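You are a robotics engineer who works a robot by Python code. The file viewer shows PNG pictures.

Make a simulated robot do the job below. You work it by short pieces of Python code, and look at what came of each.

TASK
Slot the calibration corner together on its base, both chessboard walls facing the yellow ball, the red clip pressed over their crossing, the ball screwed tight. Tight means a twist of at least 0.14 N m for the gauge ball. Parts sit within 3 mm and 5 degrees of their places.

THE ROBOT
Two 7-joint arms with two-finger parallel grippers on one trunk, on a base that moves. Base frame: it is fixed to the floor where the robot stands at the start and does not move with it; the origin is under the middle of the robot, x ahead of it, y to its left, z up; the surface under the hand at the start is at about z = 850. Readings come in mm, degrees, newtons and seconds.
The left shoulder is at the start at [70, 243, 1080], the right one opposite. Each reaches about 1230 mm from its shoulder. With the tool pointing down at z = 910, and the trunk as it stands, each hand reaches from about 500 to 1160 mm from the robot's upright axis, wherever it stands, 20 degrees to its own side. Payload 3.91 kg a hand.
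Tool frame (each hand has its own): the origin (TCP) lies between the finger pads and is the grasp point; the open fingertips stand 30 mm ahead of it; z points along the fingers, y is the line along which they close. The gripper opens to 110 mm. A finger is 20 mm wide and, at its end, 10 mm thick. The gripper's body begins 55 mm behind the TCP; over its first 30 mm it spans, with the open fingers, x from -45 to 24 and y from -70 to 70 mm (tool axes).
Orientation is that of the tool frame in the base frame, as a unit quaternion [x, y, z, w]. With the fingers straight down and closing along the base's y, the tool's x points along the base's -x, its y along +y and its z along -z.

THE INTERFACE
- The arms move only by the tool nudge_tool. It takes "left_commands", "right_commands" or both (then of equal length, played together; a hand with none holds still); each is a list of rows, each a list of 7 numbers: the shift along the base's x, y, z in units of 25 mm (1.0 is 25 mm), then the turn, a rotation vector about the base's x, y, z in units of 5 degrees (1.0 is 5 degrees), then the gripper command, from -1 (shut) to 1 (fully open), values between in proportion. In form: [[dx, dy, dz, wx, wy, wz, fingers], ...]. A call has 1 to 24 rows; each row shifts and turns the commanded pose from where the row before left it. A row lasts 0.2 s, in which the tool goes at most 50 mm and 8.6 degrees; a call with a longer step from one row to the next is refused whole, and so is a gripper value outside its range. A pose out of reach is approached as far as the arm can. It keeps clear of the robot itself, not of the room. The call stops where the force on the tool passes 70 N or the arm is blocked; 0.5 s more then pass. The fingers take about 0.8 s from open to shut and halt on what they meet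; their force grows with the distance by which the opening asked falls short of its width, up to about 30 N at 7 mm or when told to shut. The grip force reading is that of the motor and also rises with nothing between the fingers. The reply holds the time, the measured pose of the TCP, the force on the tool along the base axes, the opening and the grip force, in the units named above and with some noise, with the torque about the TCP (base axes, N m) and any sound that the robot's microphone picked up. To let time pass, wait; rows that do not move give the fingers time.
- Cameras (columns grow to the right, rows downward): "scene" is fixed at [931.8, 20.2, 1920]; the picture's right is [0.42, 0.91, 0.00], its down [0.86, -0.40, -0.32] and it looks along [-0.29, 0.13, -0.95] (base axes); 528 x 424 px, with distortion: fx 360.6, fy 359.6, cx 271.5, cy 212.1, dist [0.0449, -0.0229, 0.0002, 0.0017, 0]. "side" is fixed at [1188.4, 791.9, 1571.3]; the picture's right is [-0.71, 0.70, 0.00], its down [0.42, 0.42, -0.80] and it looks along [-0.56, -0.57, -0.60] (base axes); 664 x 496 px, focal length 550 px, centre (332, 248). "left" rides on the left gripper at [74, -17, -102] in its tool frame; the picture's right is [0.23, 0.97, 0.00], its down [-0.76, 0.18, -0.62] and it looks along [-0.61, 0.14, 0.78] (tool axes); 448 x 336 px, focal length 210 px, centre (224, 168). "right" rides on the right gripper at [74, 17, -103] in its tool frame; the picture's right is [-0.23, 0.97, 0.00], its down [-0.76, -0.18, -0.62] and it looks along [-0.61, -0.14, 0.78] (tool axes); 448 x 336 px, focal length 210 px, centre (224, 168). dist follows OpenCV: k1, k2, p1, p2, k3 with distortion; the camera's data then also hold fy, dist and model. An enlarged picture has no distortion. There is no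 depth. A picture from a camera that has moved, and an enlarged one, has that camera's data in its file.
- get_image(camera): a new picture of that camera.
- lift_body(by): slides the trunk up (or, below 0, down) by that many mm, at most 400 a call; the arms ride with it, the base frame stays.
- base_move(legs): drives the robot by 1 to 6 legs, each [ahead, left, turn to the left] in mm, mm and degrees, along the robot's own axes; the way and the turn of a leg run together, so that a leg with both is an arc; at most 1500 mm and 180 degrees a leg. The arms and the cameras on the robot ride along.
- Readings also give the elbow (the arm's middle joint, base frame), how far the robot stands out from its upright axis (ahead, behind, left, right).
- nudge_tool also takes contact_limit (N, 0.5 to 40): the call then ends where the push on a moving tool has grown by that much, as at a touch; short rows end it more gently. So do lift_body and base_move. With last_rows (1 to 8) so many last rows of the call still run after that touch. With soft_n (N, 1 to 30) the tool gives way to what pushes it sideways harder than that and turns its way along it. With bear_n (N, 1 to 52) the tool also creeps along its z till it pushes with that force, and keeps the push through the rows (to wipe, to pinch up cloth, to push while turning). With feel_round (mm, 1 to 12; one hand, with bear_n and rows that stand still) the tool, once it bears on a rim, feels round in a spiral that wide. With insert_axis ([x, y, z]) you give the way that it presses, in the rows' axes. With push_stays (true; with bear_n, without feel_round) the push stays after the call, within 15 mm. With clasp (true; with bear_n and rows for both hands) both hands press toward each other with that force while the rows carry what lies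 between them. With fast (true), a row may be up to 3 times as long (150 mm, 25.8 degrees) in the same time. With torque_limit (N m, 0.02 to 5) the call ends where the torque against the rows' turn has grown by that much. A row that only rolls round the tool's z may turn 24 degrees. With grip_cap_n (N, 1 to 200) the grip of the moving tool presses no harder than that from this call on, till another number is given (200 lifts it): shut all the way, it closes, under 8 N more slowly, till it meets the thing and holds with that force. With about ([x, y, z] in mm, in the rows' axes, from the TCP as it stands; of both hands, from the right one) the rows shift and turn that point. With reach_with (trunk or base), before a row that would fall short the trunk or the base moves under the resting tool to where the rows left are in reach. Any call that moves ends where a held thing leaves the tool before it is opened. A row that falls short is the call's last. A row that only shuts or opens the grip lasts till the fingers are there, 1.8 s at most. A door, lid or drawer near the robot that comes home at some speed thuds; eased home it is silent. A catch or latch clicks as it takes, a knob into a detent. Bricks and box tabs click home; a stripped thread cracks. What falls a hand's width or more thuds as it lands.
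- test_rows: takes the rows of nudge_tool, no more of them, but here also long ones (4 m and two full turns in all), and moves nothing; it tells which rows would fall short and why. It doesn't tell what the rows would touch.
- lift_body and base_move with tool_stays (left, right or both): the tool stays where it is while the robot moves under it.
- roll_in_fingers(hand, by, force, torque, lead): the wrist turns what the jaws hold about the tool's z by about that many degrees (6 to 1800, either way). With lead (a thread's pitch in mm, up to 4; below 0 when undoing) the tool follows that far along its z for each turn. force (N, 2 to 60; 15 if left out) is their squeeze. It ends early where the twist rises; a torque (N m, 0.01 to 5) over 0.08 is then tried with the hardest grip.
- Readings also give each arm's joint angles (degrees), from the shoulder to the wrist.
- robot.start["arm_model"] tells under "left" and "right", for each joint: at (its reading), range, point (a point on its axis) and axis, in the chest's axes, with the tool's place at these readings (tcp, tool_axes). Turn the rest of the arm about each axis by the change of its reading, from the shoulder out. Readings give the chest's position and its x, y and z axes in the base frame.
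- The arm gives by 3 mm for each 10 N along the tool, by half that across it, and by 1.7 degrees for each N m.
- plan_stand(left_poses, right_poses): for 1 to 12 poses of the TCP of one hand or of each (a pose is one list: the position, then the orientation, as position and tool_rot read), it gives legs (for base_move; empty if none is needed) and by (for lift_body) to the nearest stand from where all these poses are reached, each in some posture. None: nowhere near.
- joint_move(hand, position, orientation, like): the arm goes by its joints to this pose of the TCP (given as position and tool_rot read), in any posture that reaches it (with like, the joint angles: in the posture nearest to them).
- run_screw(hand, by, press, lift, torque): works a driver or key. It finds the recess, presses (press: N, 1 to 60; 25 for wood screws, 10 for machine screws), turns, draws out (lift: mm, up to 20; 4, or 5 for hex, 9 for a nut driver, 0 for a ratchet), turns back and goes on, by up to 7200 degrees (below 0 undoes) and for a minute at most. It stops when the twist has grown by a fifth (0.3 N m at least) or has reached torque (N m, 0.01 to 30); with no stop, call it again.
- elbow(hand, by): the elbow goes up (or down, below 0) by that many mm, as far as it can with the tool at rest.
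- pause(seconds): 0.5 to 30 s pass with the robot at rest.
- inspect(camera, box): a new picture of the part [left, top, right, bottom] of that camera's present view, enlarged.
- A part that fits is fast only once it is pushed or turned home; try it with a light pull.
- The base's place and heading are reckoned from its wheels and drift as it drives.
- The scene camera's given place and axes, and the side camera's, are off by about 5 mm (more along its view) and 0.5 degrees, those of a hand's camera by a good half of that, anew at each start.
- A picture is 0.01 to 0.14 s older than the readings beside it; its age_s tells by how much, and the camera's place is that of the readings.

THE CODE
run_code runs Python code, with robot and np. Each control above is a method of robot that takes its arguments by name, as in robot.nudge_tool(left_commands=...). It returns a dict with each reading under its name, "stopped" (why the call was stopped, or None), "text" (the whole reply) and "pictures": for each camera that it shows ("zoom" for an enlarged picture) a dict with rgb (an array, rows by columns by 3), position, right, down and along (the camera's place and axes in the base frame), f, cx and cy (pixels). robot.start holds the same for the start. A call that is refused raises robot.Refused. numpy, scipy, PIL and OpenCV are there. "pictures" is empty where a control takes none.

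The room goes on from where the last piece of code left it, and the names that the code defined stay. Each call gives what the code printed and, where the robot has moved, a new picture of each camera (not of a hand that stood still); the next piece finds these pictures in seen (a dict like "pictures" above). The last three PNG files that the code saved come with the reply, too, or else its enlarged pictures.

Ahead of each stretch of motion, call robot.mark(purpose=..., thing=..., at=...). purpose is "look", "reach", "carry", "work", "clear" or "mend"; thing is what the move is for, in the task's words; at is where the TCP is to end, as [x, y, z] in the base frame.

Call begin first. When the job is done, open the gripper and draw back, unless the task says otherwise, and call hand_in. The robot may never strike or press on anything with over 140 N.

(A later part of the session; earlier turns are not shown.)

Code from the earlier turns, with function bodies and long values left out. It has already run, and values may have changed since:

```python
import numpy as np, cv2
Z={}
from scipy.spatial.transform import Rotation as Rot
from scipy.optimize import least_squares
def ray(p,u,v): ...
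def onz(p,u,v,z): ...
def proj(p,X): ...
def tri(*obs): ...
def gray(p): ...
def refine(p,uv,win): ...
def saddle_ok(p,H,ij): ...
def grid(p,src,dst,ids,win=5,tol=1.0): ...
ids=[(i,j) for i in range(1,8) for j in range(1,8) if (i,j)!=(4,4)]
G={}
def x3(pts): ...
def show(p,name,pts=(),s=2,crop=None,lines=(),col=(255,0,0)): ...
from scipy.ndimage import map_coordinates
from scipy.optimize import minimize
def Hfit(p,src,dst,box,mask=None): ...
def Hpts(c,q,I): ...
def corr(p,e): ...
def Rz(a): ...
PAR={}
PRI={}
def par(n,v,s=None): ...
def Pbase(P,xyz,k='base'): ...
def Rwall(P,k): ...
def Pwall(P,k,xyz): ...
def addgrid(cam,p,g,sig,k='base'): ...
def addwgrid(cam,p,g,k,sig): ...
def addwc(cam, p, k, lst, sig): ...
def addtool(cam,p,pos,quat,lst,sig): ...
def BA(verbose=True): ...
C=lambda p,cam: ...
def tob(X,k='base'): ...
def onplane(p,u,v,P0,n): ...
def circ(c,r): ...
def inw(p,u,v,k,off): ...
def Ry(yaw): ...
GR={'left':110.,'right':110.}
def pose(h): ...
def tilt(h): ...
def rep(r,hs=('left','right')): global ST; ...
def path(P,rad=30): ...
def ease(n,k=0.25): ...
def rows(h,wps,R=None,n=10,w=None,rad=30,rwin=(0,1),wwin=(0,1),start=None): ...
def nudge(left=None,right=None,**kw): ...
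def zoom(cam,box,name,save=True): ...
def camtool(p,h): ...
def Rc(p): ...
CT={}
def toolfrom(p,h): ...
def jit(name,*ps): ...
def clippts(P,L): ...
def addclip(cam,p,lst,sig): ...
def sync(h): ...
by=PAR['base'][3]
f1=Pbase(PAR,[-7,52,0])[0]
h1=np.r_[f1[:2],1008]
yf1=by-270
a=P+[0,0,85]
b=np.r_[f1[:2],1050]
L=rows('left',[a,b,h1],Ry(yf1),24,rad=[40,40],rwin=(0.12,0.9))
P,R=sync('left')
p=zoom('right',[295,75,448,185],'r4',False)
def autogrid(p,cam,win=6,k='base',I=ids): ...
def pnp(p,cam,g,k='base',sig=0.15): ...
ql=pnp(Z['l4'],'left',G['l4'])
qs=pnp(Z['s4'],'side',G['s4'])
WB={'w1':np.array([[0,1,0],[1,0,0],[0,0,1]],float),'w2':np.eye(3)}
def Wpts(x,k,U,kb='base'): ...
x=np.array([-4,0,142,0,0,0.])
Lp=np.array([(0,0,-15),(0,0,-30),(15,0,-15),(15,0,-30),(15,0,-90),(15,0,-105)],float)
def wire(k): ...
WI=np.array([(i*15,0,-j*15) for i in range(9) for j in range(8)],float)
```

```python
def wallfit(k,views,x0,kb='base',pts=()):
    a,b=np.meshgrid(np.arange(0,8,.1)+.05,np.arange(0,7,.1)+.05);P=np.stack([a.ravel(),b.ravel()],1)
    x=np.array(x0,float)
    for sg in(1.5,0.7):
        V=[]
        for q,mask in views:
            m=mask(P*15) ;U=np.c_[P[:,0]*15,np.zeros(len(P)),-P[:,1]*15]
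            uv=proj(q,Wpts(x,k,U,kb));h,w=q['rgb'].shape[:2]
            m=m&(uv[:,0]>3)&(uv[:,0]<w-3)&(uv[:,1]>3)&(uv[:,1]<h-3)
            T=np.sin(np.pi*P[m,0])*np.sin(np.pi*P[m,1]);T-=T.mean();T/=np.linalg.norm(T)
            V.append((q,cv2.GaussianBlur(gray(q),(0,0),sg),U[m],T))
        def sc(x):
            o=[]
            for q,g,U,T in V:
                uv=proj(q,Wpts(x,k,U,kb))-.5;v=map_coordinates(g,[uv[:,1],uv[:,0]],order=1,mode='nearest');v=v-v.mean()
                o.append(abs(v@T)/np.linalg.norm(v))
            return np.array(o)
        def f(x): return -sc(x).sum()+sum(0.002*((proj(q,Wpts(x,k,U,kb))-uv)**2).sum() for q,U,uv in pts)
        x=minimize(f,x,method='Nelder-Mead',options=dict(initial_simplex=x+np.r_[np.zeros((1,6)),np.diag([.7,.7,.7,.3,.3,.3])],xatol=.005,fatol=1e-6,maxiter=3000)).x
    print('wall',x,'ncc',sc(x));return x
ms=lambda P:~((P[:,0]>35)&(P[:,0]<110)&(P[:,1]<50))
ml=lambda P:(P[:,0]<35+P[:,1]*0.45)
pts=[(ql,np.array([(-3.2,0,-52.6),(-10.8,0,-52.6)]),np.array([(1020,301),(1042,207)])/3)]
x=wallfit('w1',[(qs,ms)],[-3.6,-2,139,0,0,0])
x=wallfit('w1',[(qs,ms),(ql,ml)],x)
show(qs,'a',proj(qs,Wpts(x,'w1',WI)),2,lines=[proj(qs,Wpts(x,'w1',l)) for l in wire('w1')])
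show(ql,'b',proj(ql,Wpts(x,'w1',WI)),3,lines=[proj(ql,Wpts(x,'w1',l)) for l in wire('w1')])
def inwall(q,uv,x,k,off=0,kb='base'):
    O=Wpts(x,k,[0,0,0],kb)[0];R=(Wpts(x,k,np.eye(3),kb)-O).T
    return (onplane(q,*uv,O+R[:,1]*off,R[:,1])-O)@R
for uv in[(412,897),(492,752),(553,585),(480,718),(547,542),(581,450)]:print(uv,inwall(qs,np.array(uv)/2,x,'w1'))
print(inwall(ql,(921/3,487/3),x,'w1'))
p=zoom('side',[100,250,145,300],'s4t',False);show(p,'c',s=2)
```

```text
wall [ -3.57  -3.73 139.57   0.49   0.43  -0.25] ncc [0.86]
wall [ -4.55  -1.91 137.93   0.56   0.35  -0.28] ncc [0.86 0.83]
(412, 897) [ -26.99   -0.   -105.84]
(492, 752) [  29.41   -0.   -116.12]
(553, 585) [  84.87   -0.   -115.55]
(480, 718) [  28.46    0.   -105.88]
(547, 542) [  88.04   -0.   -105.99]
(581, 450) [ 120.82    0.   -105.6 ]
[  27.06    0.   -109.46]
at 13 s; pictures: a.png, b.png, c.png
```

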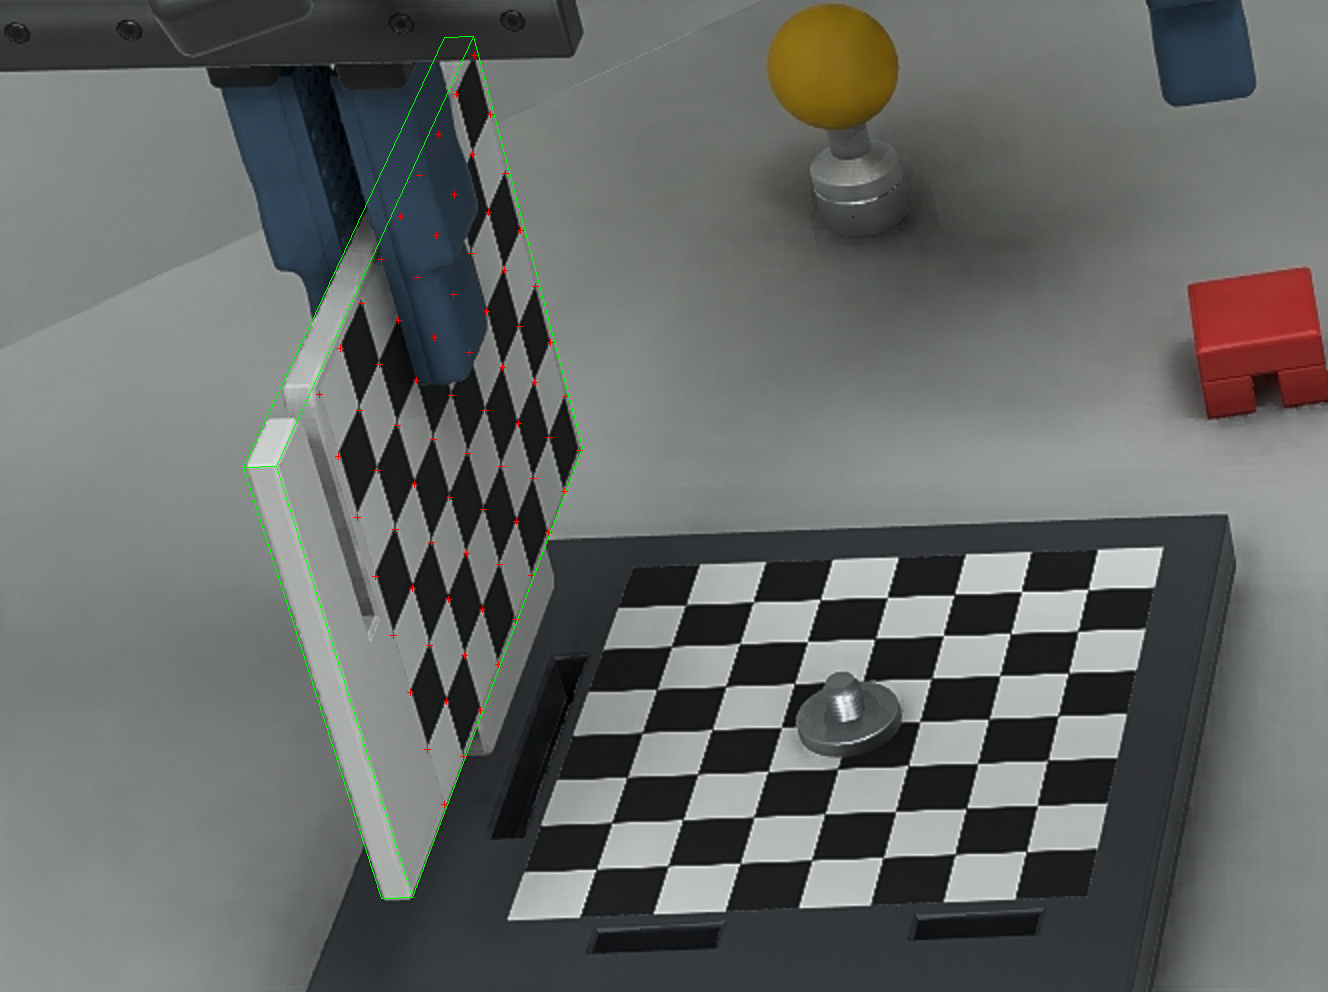

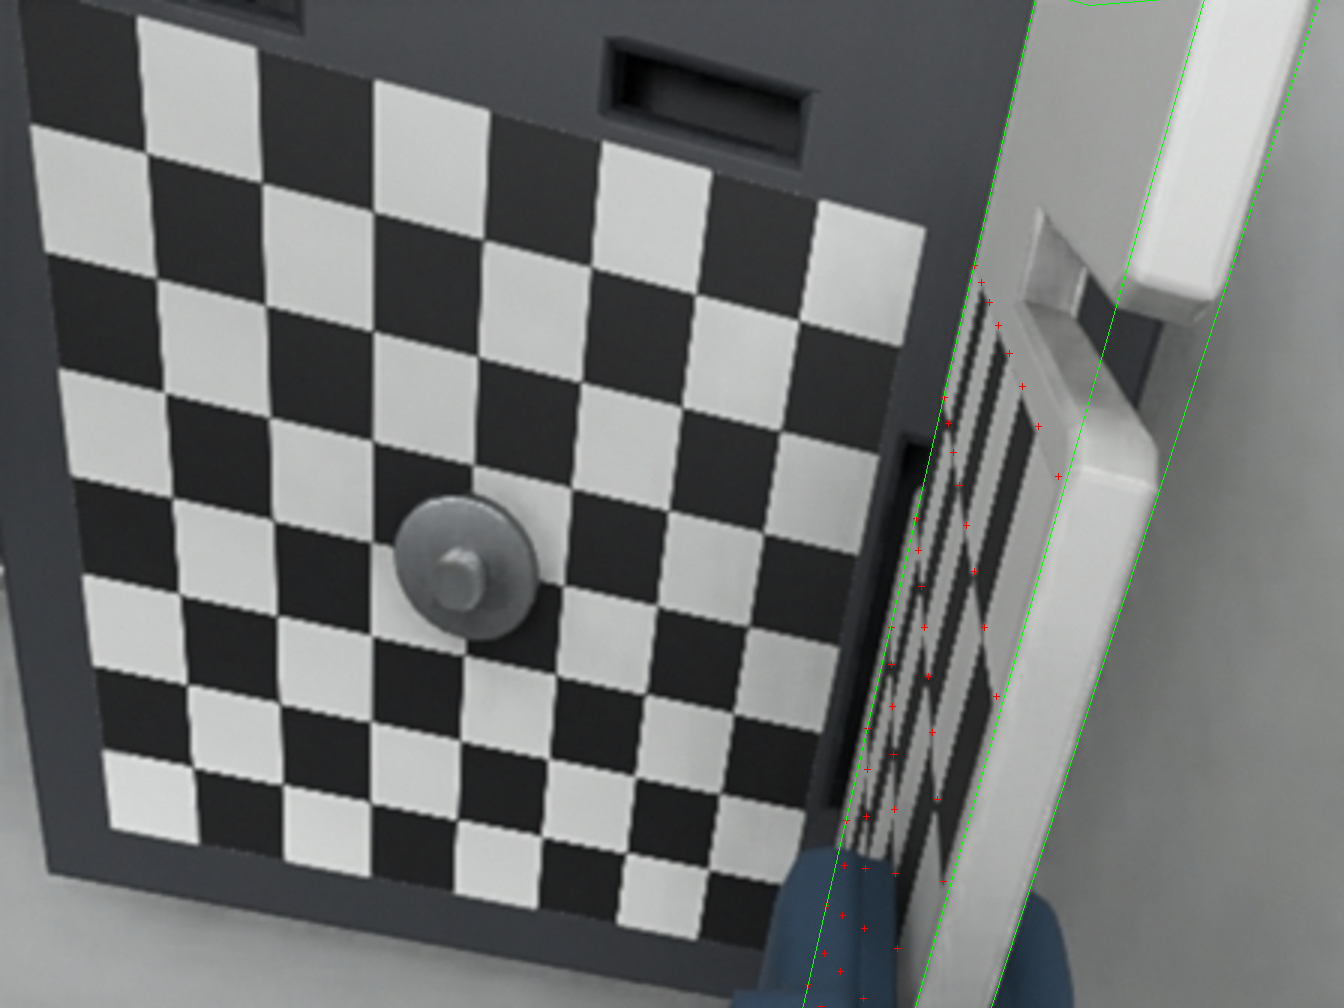

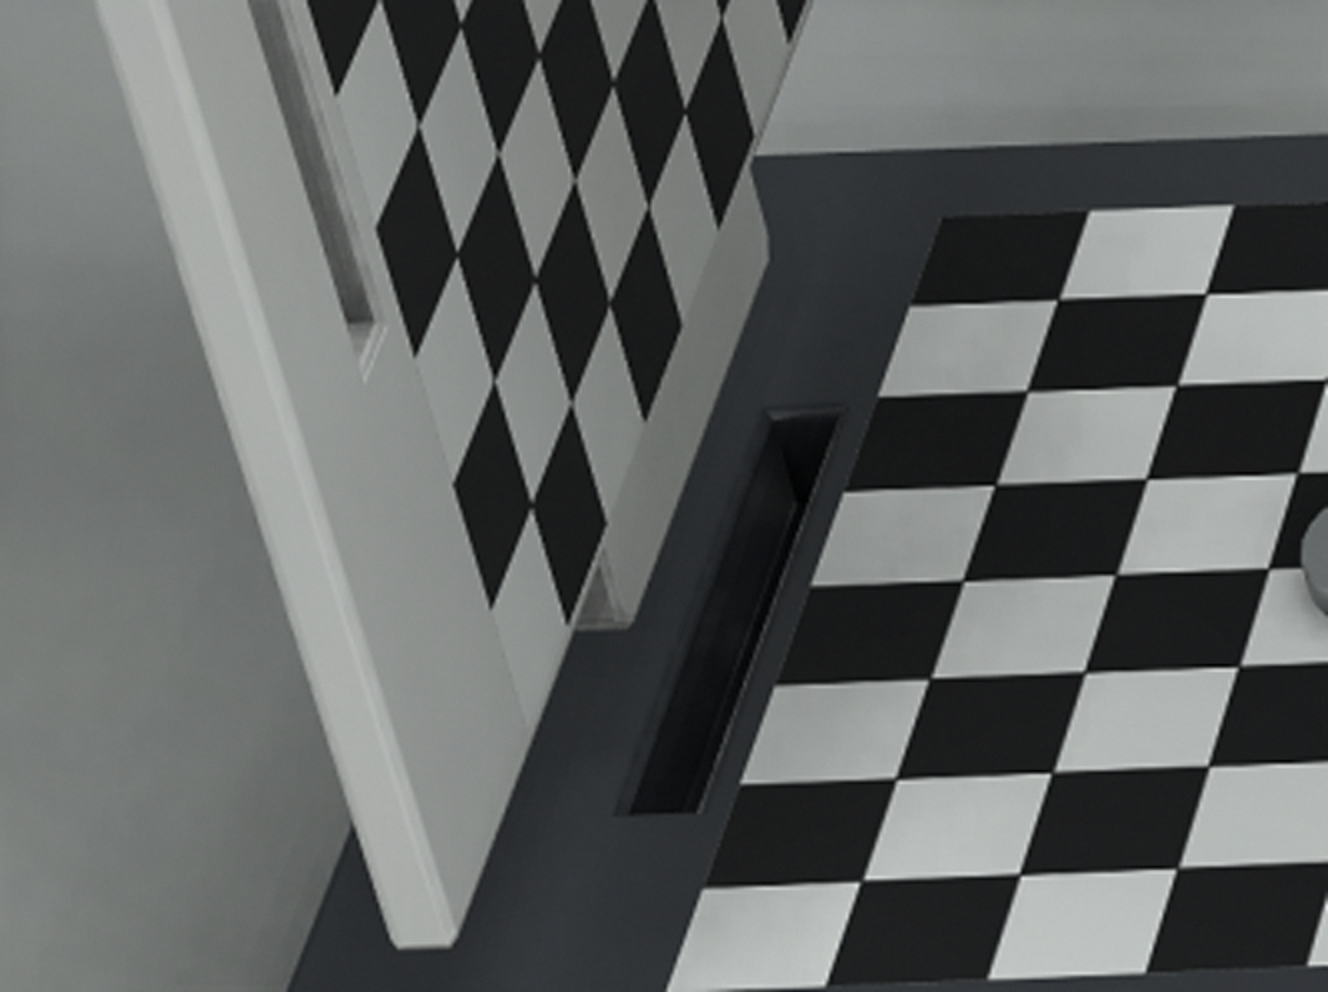

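```python
def wallmove(x,xt,k,U,kb='base'):
    # shift of the TCP (wall point U) and turn, base axes
    d=Wpts(xt,k,U,kb)[0]-Wpts(x,k,U,kb)[0]
    dR=Rot.from_rotvec(np.radians(xt[3:6]))*Rot.from_rotvec(np.radians(x[3:6])).inv()
    return d,Rz(PAR[kb][3])@np.degrees(dR.as_rotvec())
def rel(h,d,rv=(0,0,0),n=3,w=None,still=0):
    e=np.diff(ease(n));g=(GR[h] if w is None else w)/55-1
    return [list(np.array(d)*a/25)+list(np.array(rv)*a/5)+[g] for a in e]+[[0,0,0,0,0,0,g]]*still
xt=np.array([-3.75,-0.1,119.5,0,0,0])
d,rv=wallmove(x,xt,'w1',[52,-3,-1.7]);print(d,rv)
r=nudge(rel('left',d,rv,4))
def look2(k,x0,n,ms,ml,kb='base',sbox=[70,198,210,308],lbox=[95,0,290,146]):
    ps=zoom('side',sbox,'s'+n,False);pl=zoom('left',lbox,'l'+n,False)
    G['l'+n]=autogrid(pl,'left',k=kb);G['s'+n]=autogrid(ps,'side',k=kb)
    ql=pnp(pl,'left',G['l'+n],kb);qs=pnp(ps,'side',G['s'+n],kb)
    x=wallfit(k,[(qs,ms),(ql,ml)],x0,kb)
    show(qs,'a',proj(qs,Wpts(x,k,WI,kb)),1.5,lines=[proj(qs,Wpts(x,k,l,kb)) for l in wire(k)])
    show(ql,'b',proj(ql,Wpts(x,k,WI,kb)),2,lines=[proj(ql,Wpts(x,k,l,kb)) for l in wire(k)])
    return x,qs,ql
x,qs,ql=look2('w1',xt,'5',ms,ml)
print('tab bottom',tob(Wpts(x,'w1',[[28,-3.1,-116],[87.4,-3.1,-116]])))
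p=zoom('side',[105,260,145,300],'s5t',False);show(p,'c',s=1.5)
```

```text
[ -1.59  -0.98 -18.96] [ 0.65 -0.11  0.28]
t 13.8 stopped: None
left [891.7 -78.4 989.8] rpy [   0.14    0.31 -131.07] F [-0.7, -0.1, -2.0] T [0.0, -0.01, 0.03] w 5.7 gf 30.0 elbow [602.2, 336.2, 1126.0] q [94.8, 13.9, -85.0, 74.1, 91.9, -96.7, -70.6]
["left joints allow a turn about the tool's z of: [100.0, -240.0]"]
grid n 46 of 46 rms 0.11
grid n 45 of 45 rms 0.127
pnp left [-0.06 -0.21 -0.24 -0.11 -0.01  0.07] rms 0.11
pnp side [ 0.27  0.23 -0.59  0.01 -0.    0.01] rms 0.145
wall [ -3.93   0.87 120.58   0.04   0.14  -0.29] ncc [0.86 0.82]
tab bottom [[-7.17 28.97  4.61]
 [-6.88 88.37  4.65]]
at 14 s; pictures: scene, left, side, a.png, b.png, c.png
```

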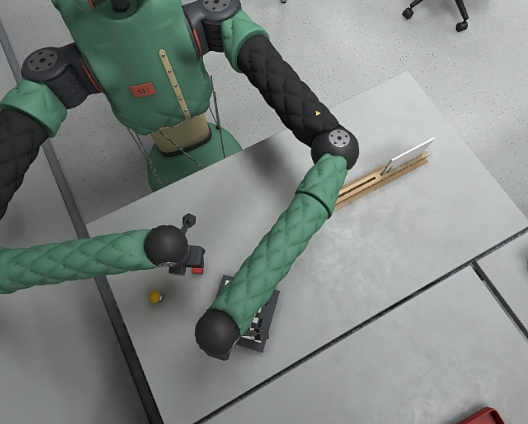

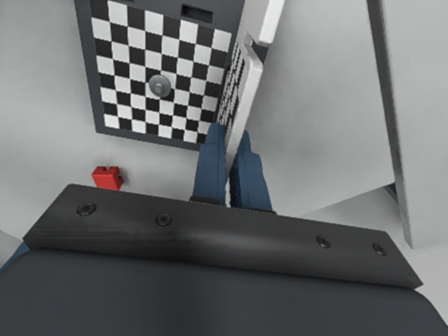

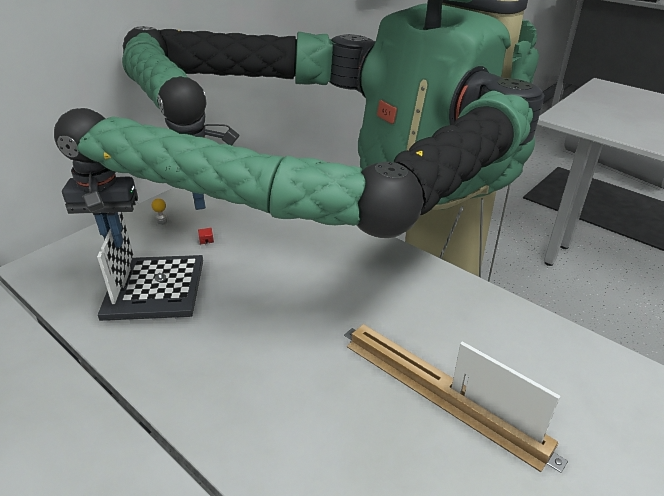

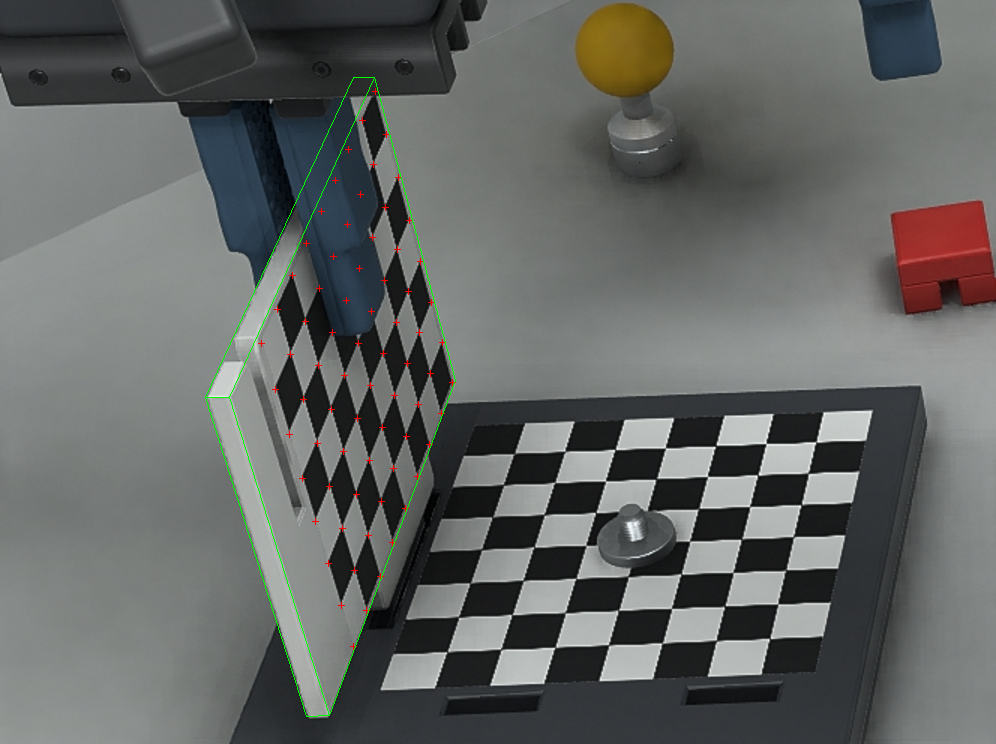

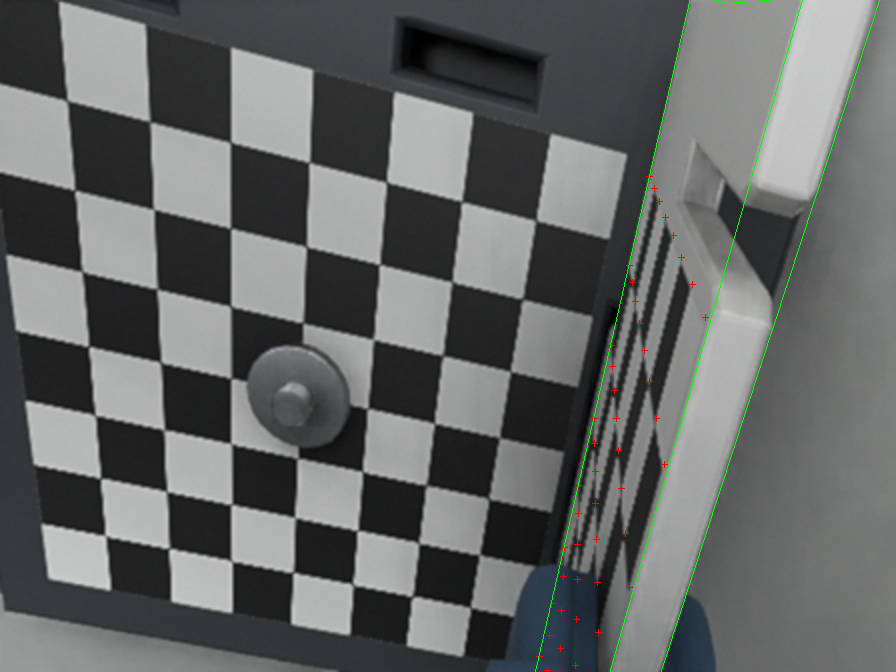

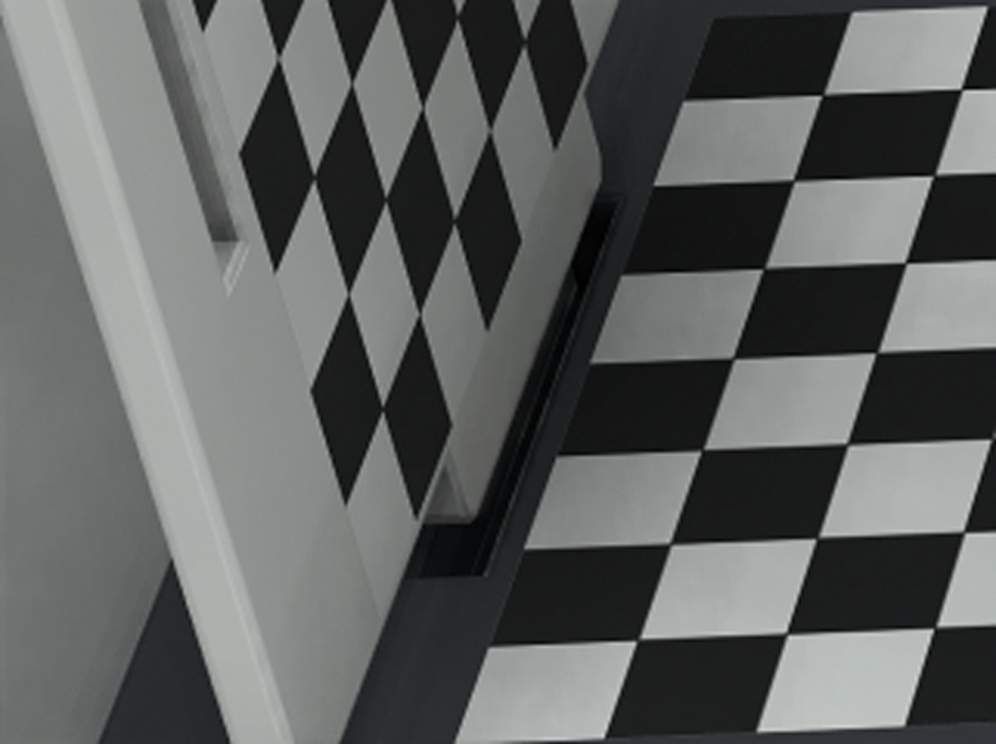

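```python
robot.mark(purpose='work',thing='press the first chessboard wall into the long slot',at=[892.5,-77.5,973])
xt=np.array([-3.8,0.0,117.5,0,0,-0.1])
d,rv=wallmove(x,xt,'w1',[52,-3,-1.7]);print(d,rv)
L=rel('left',d,rv,2)+[[0,0,-2/25,0,0,0,-1]]*7
r=nudge(L,contact_limit=12)
x,qs,ql=look2('w1',[-3.8,0,108,0,0,0],'6',ms,ml)
```

```text
[ 0.6   0.64 -3.13] [0.13 0.08 0.19]
t 15.8 stopped: None
left [892.3 -77.4 974.8] rpy [   0.1     0.21 -130.97] F [2.8, -0.3, 7.3] T [-0.05, -0.15, -0.01] w 5.7 gf 30.4 elbow [602.3, 336.2, 1117.1] q [93.8, 13.9, -85.1, 74.1, 91.3, -96.2, -70.7]
["left joints allow a turn about the tool's z of: [100.0, -240.0]"]
grid n 46 of 46 rms 0.117
grid n 45 of 45 rms 0.127
pnp left [-0.11  0.58  1.2  -0.06  0.01  0.01] rms 0.118
pnp side [ 0.28  0.23 -0.6   0.01 -0.01  0.01] rms 0.143
wall [ -3.5   -0.48 106.69   0.12   0.14  -0.1 ] ncc [0.85 0.79]
at 16 s; pictures: scene, left, side, a.png, b.png
```

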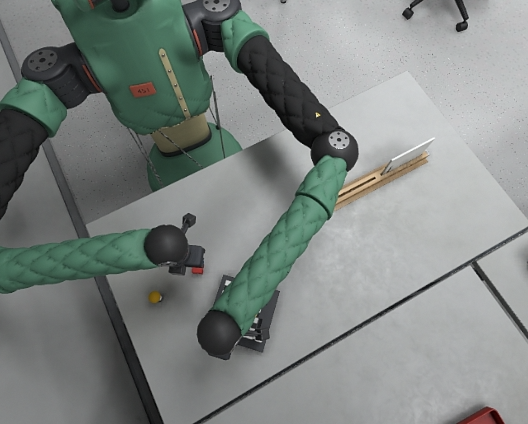

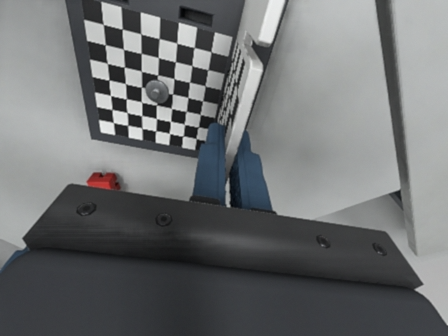

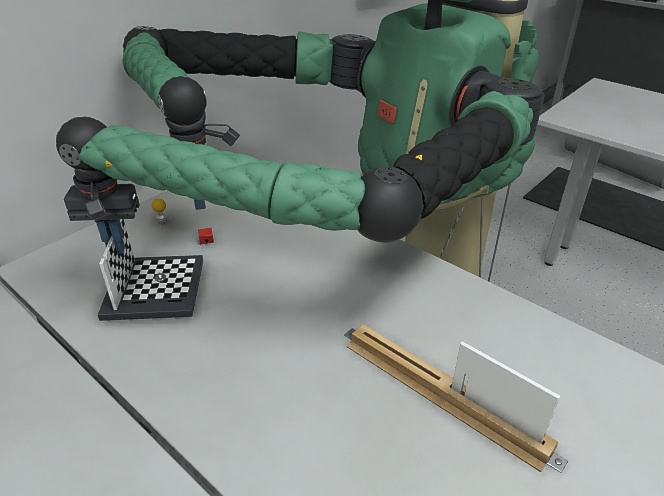

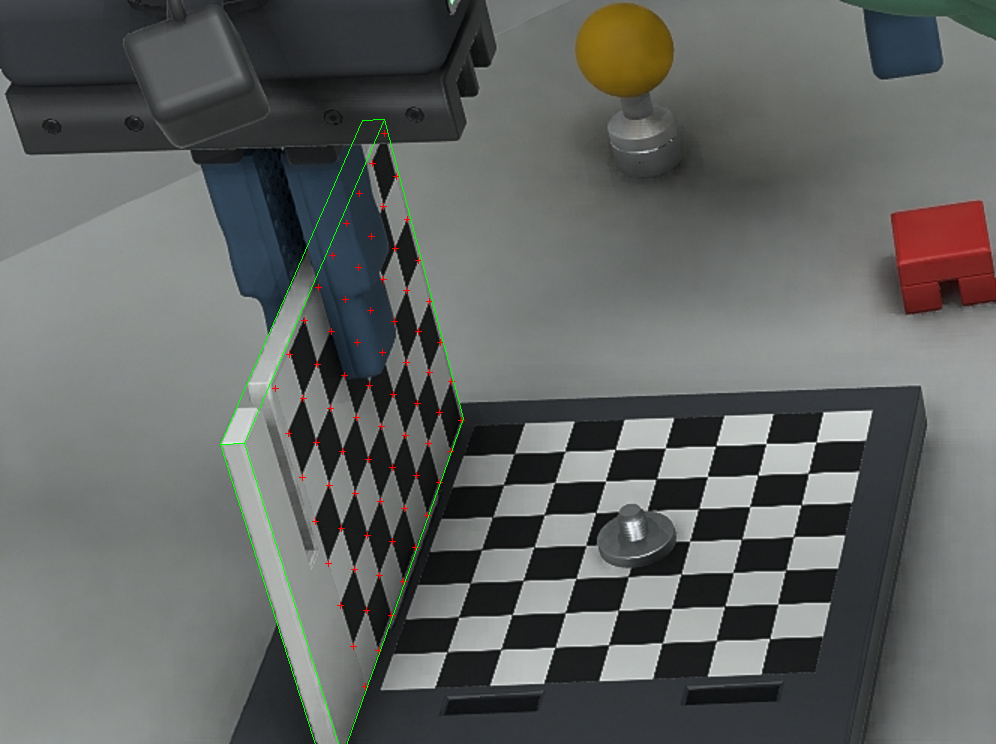

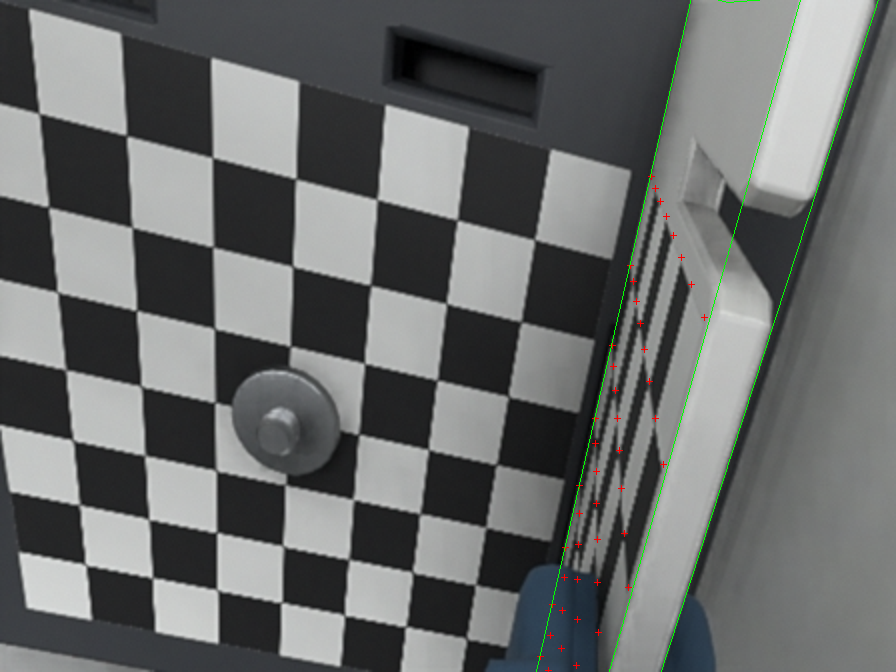

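```python
r=nudge([[0,0,-1.5/25,0,0,0,-1]]*5,contact_limit=16)
x,qs,ql=look2('w1',x,'7',ms,ml)
p=zoom('side',[100,275,145,315],'s7t',False);show(p,'c',s=1.5)
```

```text
t 17.0 stopped: None
left [892.7 -77.7 974.8] rpy [  -0.01    0.26 -131.07] F [-0.3, -0.1, 22.7] T [-0.05, 0.06, 0.04] w 5.7 gf 29.7 elbow [603.3, 335.4, 1112.6] q [93.7, 13.7, -85.1, 73.5, 91.3, -96.4, -71.1]
["left joints allow a turn about the tool's z of: [100.0, -240.0]"]
grid n 46 of 46 rms 0.106
grid n 45 of 45 rms 0.127
pnp left [ 0.18  0.1   0.79 -0.04 -0.04 -0.02] rms 0.109
pnp side [ 0.27  0.23 -0.59  0.01 -0.01  0.01] rms 0.144
wall [ -4.05  -0.44 106.67   0.18  -0.13  -0.13] ncc [0.85 0.79]
at 17 s; pictures: scene, side, a.png, b.png, c.png
```

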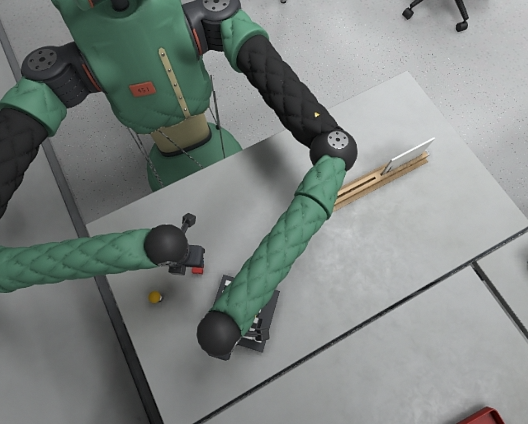

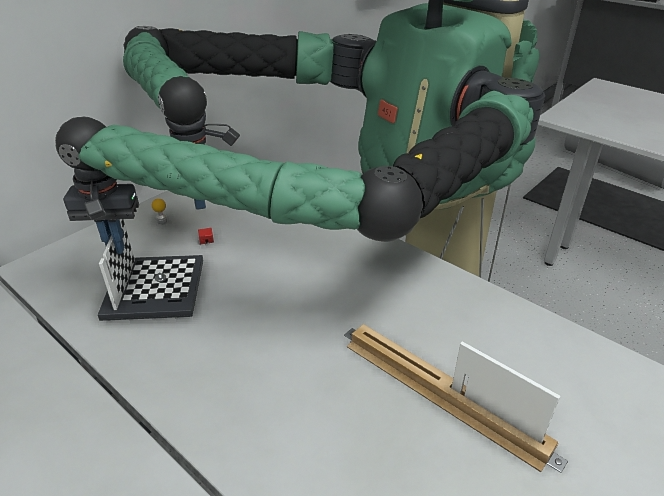

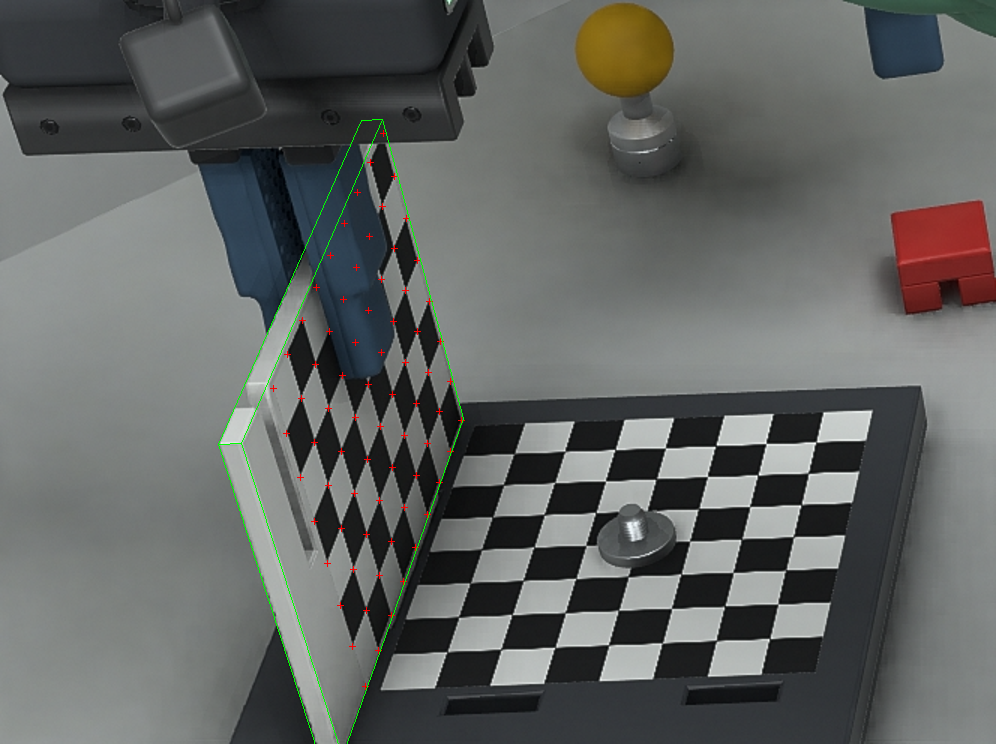

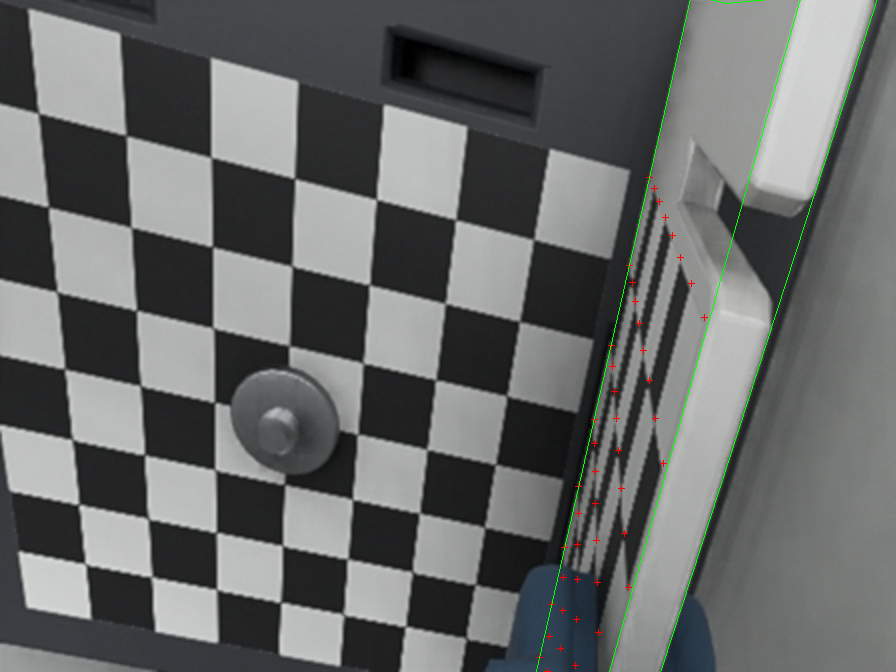

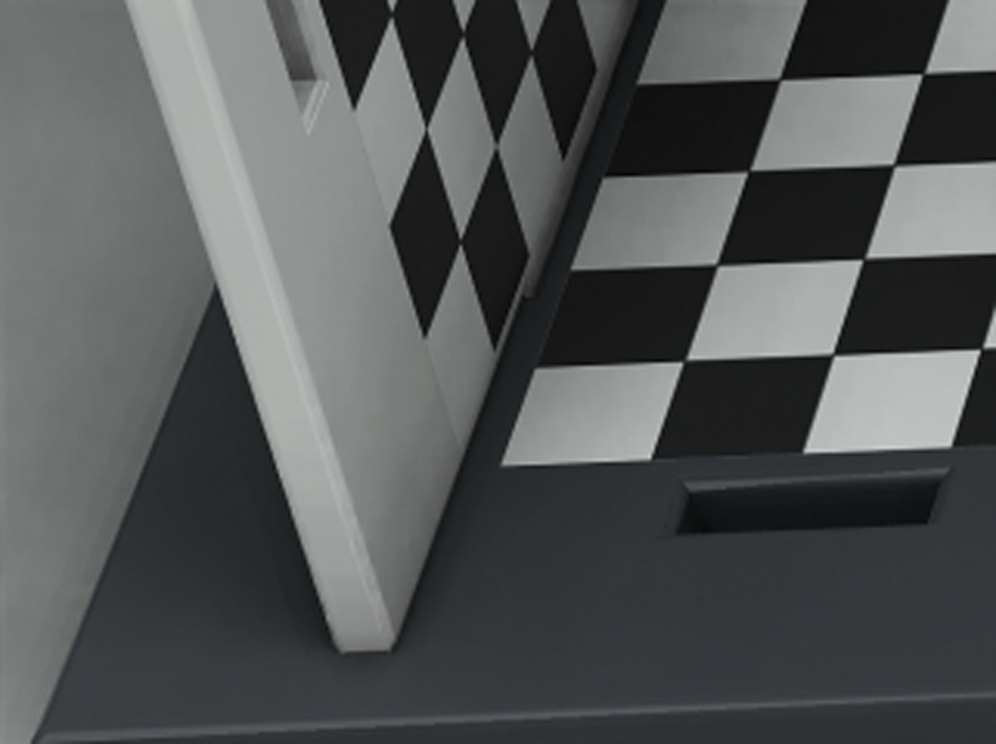

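```python
xw1=x.copy()
robot.mark(purpose='clear',thing='first chessboard wall',at=[892.7,-77.7,1030])
r=nudge([[0,0,6/25,0,0,0,-1],[0,0,0,0,0,0,30/55-1]])
P,R=sync('left');print(P)
g2=Pwall(PAR,'w2',[50,-2.8,PAR['wd'][2]-5])[0]+[0.5,0,0];y2=PAR['w2'][3]-90;print(g2,y2)
L=rows('left',[np.r_[P[:2],1060],np.r_[g2[:2],1060],g2+[0,0,30]],Ry(y2),24,w=36,rad=[35,40],rwin=(0.08,0.88))
print(np.array(L)[:,:3]*25)
print(robot.test_rows(left_commands=L)['text'])
```

```text
t 18.8 stopped: None
left [891.8 -77.3 968.4] rpy [  -0.27    0.25 -131.07] F [-0.4, 0.6, -0.2] T [-0.02, 0.04, -0.01] w 29.2 gf 0.0 elbow [602.9, 334.4, 1117.3] q [93.8, 14.0, -85.9, 74.2, 91.6, -95.7, -70.7]
["left joints allow a turn about the tool's z of: [100.0, -240.0]"]
[892.72 -77.92 969.24]
[646.91 601.04 969.14] -86.16951411919187
[[  0.     0.     5.63]
 [  0.     0.    16.49]
 [  0.     0.    26.24]
 [ -2.62   7.24  32.44]
 [-12.64  34.91   9.96]
 [-14.55  40.18   0.  ]
 [-14.67  40.53   0.  ]
 [-14.67  40.53   0.  ]
 [-14.67  40.53   0.  ]
 [-14.67  40.53   0.  ]
 [-14.67  40.53   0.  ]
 [-14.67  40.53   0.  ]
 [-14.67  40.53   0.  ]
 [-14.67  40.53   0.  ]
 [-14.67  40.53   0.  ]
 [-14.67  40.53   0.  ]
 [-14.67  40.53   0.  ]
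 [-14.67  40.53   0.  ]
 [-14.55  40.18   0.  ]
 [-13.55  37.44  -0.15]
 [-10.27  28.38 -13.23]
 [ -1.57   4.33 -25.36]
 [  0.     0.   -16.49]
 [  0.     0.    -5.63]]
every row is in reach
at 19 s; pictures: scene, left, side
```

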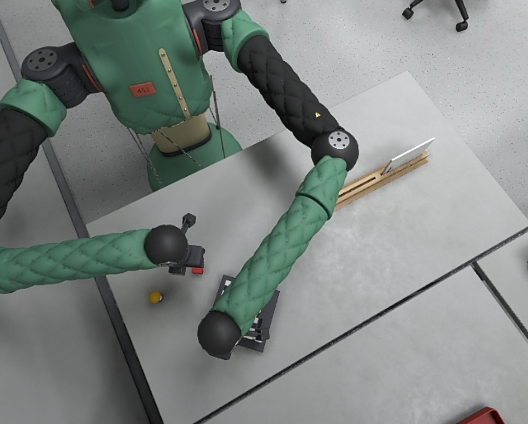

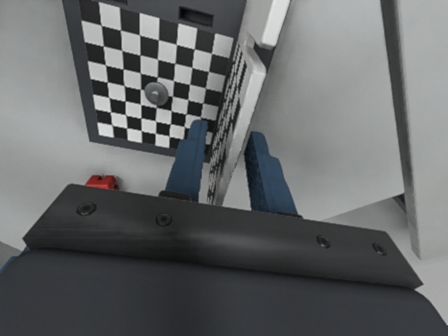

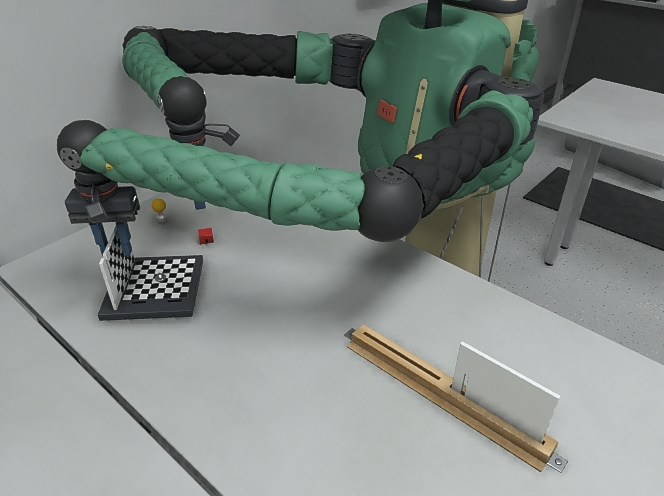

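```python
robot.mark(purpose='reach',thing='second chessboard wall (slit from below)',at=g2.tolist())
L=rows('left',[np.r_[P[:2],1065],np.r_[g2[:2],1065],g2+[0,0,42]],Ry(y2),24,w=36,rad=[35,30],rwin=(0.08,0.88))
r=nudge(L)
P,R=sync('left');print(P,tilt('left'))
p=zoom('left',[150,0,310,190],'l8',False);q=C(p,'left');w=PAR['wd']
X=Pwall(PAR,'w2',[[w[0],0,w[2]],[w[1],0,w[2]],[w[1],-w[3],w[2]],[w[0],-w[3],w[2]],[w[0],0,w[2]]])
show(q,'a',s=2,lines=[proj(q,X)])
p=zoom('side',[70,198,210,308],'s8',False);G['s8']=autogrid(p,'side');qs=pnp(p,'side',G['s8'])
p2=zoom('scene',[195,255,295,355],'c8',False);qc=C(p2,'scene')
show(qc,'b',s=2,lines=[proj(qc,Wpts(xw1,'w1',l)) for l in wire('w1')])
```

```text
t 24.7 stopped: None
left [ 643.6  600.5 1009.9] rpy [  0.01   0.16 -86.03] F [-1.0, 0.3, -0.4] T [0.0, -0.02, -0.02] w 35.4 gf 0.0 elbow [176.3, 771.8, 1096.4] q [97.0, 82.1, -83.5, 106.9, 94.5, -102.3, -60.6]
["left joints allow a turn about the tool's z of: [110.0, -230.0]"]
[ 646.3   598.46 1010.71] [ -0.03   0.14 -85.88]
grid n 46 of 46 rms 0.137
pnp side [ 0.28  0.24 -0.61  0.01 -0.    0.01] rms 0.151
at 25 s; pictures: scene, left, side, a.png, b.png
```

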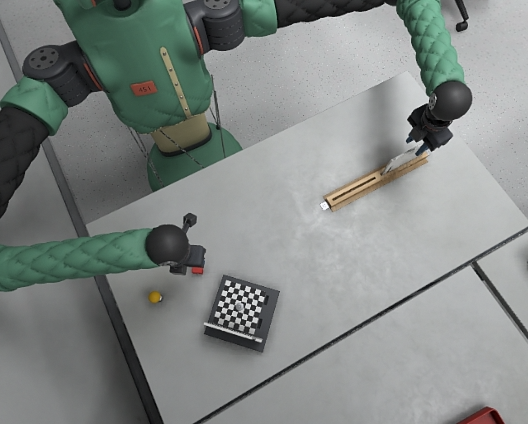

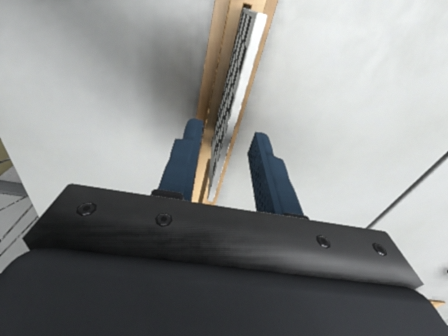

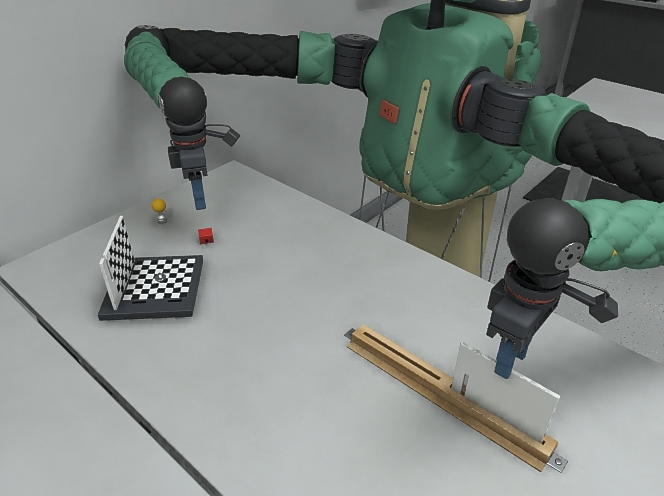

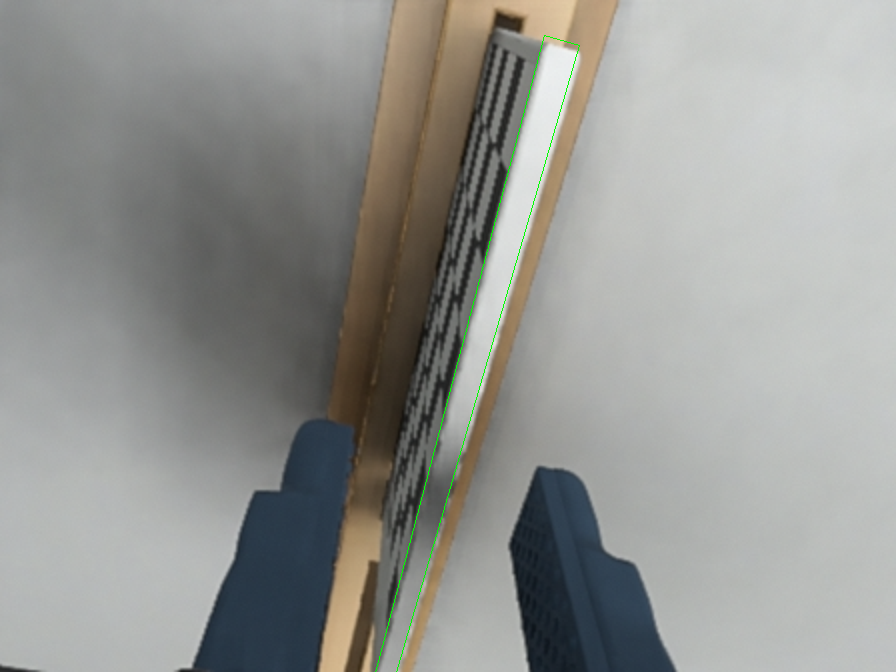

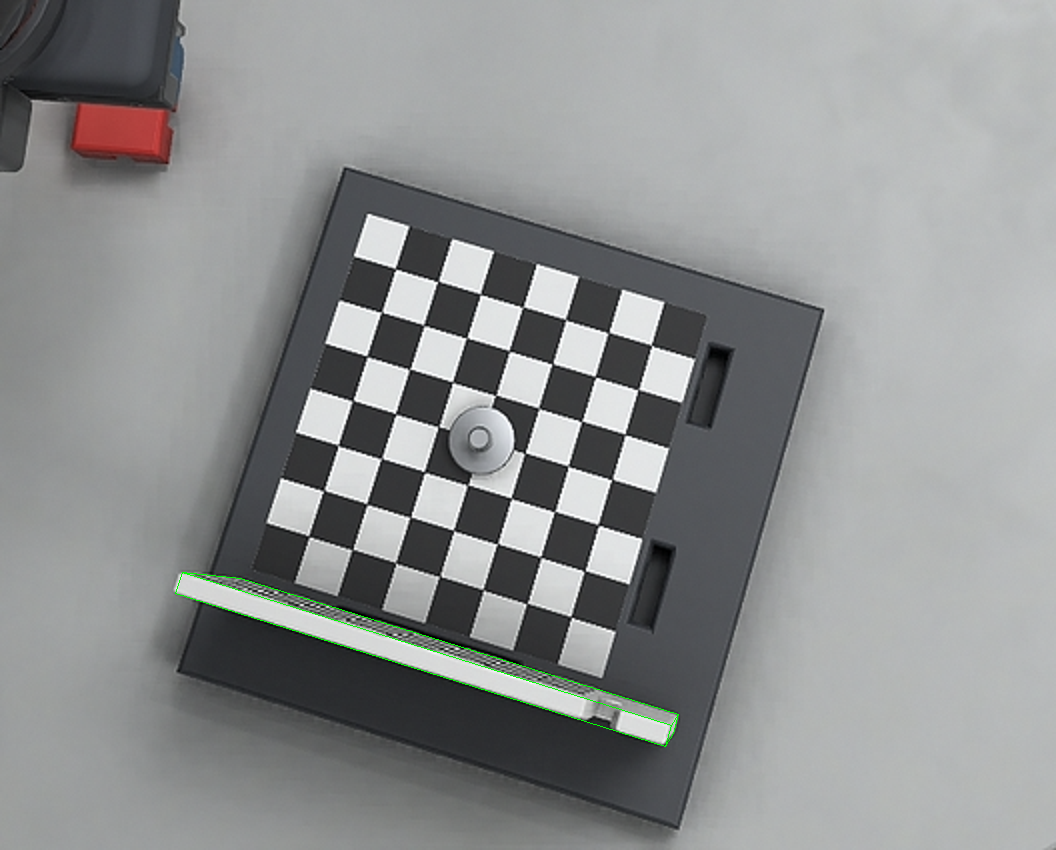

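```python
for uv in[(354,428),(539,466)]:
    X=onplane(q,uv[0]/2,uv[1]/2,P+R.apply([0,0,30]),R.apply([0,0,1]));print(R.inv().apply(X-P))
L=rows('left',[g2+[0.8,0,0.5]],Ry(y2),4,w=22)
r=nudge(L)
r=nudge([[0,0,0,0,0,0,-1]])
P,R=sync('left');print(P,tilt('left'))
```

```text
[  9.63 -19.35  30.  ]
[ 9.73 17.64 30.  ]
t 26.3 stopped: None
left [647.1 605.5 972. ] rpy [ -0.33  -0.15 -86.43] F [0.0, 0.4, -0.5] T [0.0, -0.02, 0.0] w 22.0 gf 0.1 elbow [175.3, 770.5, 1089.2] q [93.9, 82.7, -84.4, 107.1, 93.2, -98.8, -61.9]
["left joints allow a turn about the tool's z of: [110.0, -230.0]"]
t 26.9 stopped: None
left [647.1 604.1 969.8] rpy [ -0.33  -0.15 -86.6 ] F [0.3, -0.7, 0.4] T [-0.02, 0.01, 0.01] w 5.7 gf 29.8 elbow [175.3, 770.5, 1089.2] q [93.9, 82.6, -84.3, 107.1, 93.3, -98.8, -61.8]
["left joints allow a turn about the tool's z of: [110.0, -230.0]"]
[647.65 602.28 971.27] [ -0.3   -0.12 -86.36]
at 27 s; pictures: scene, left, side
```

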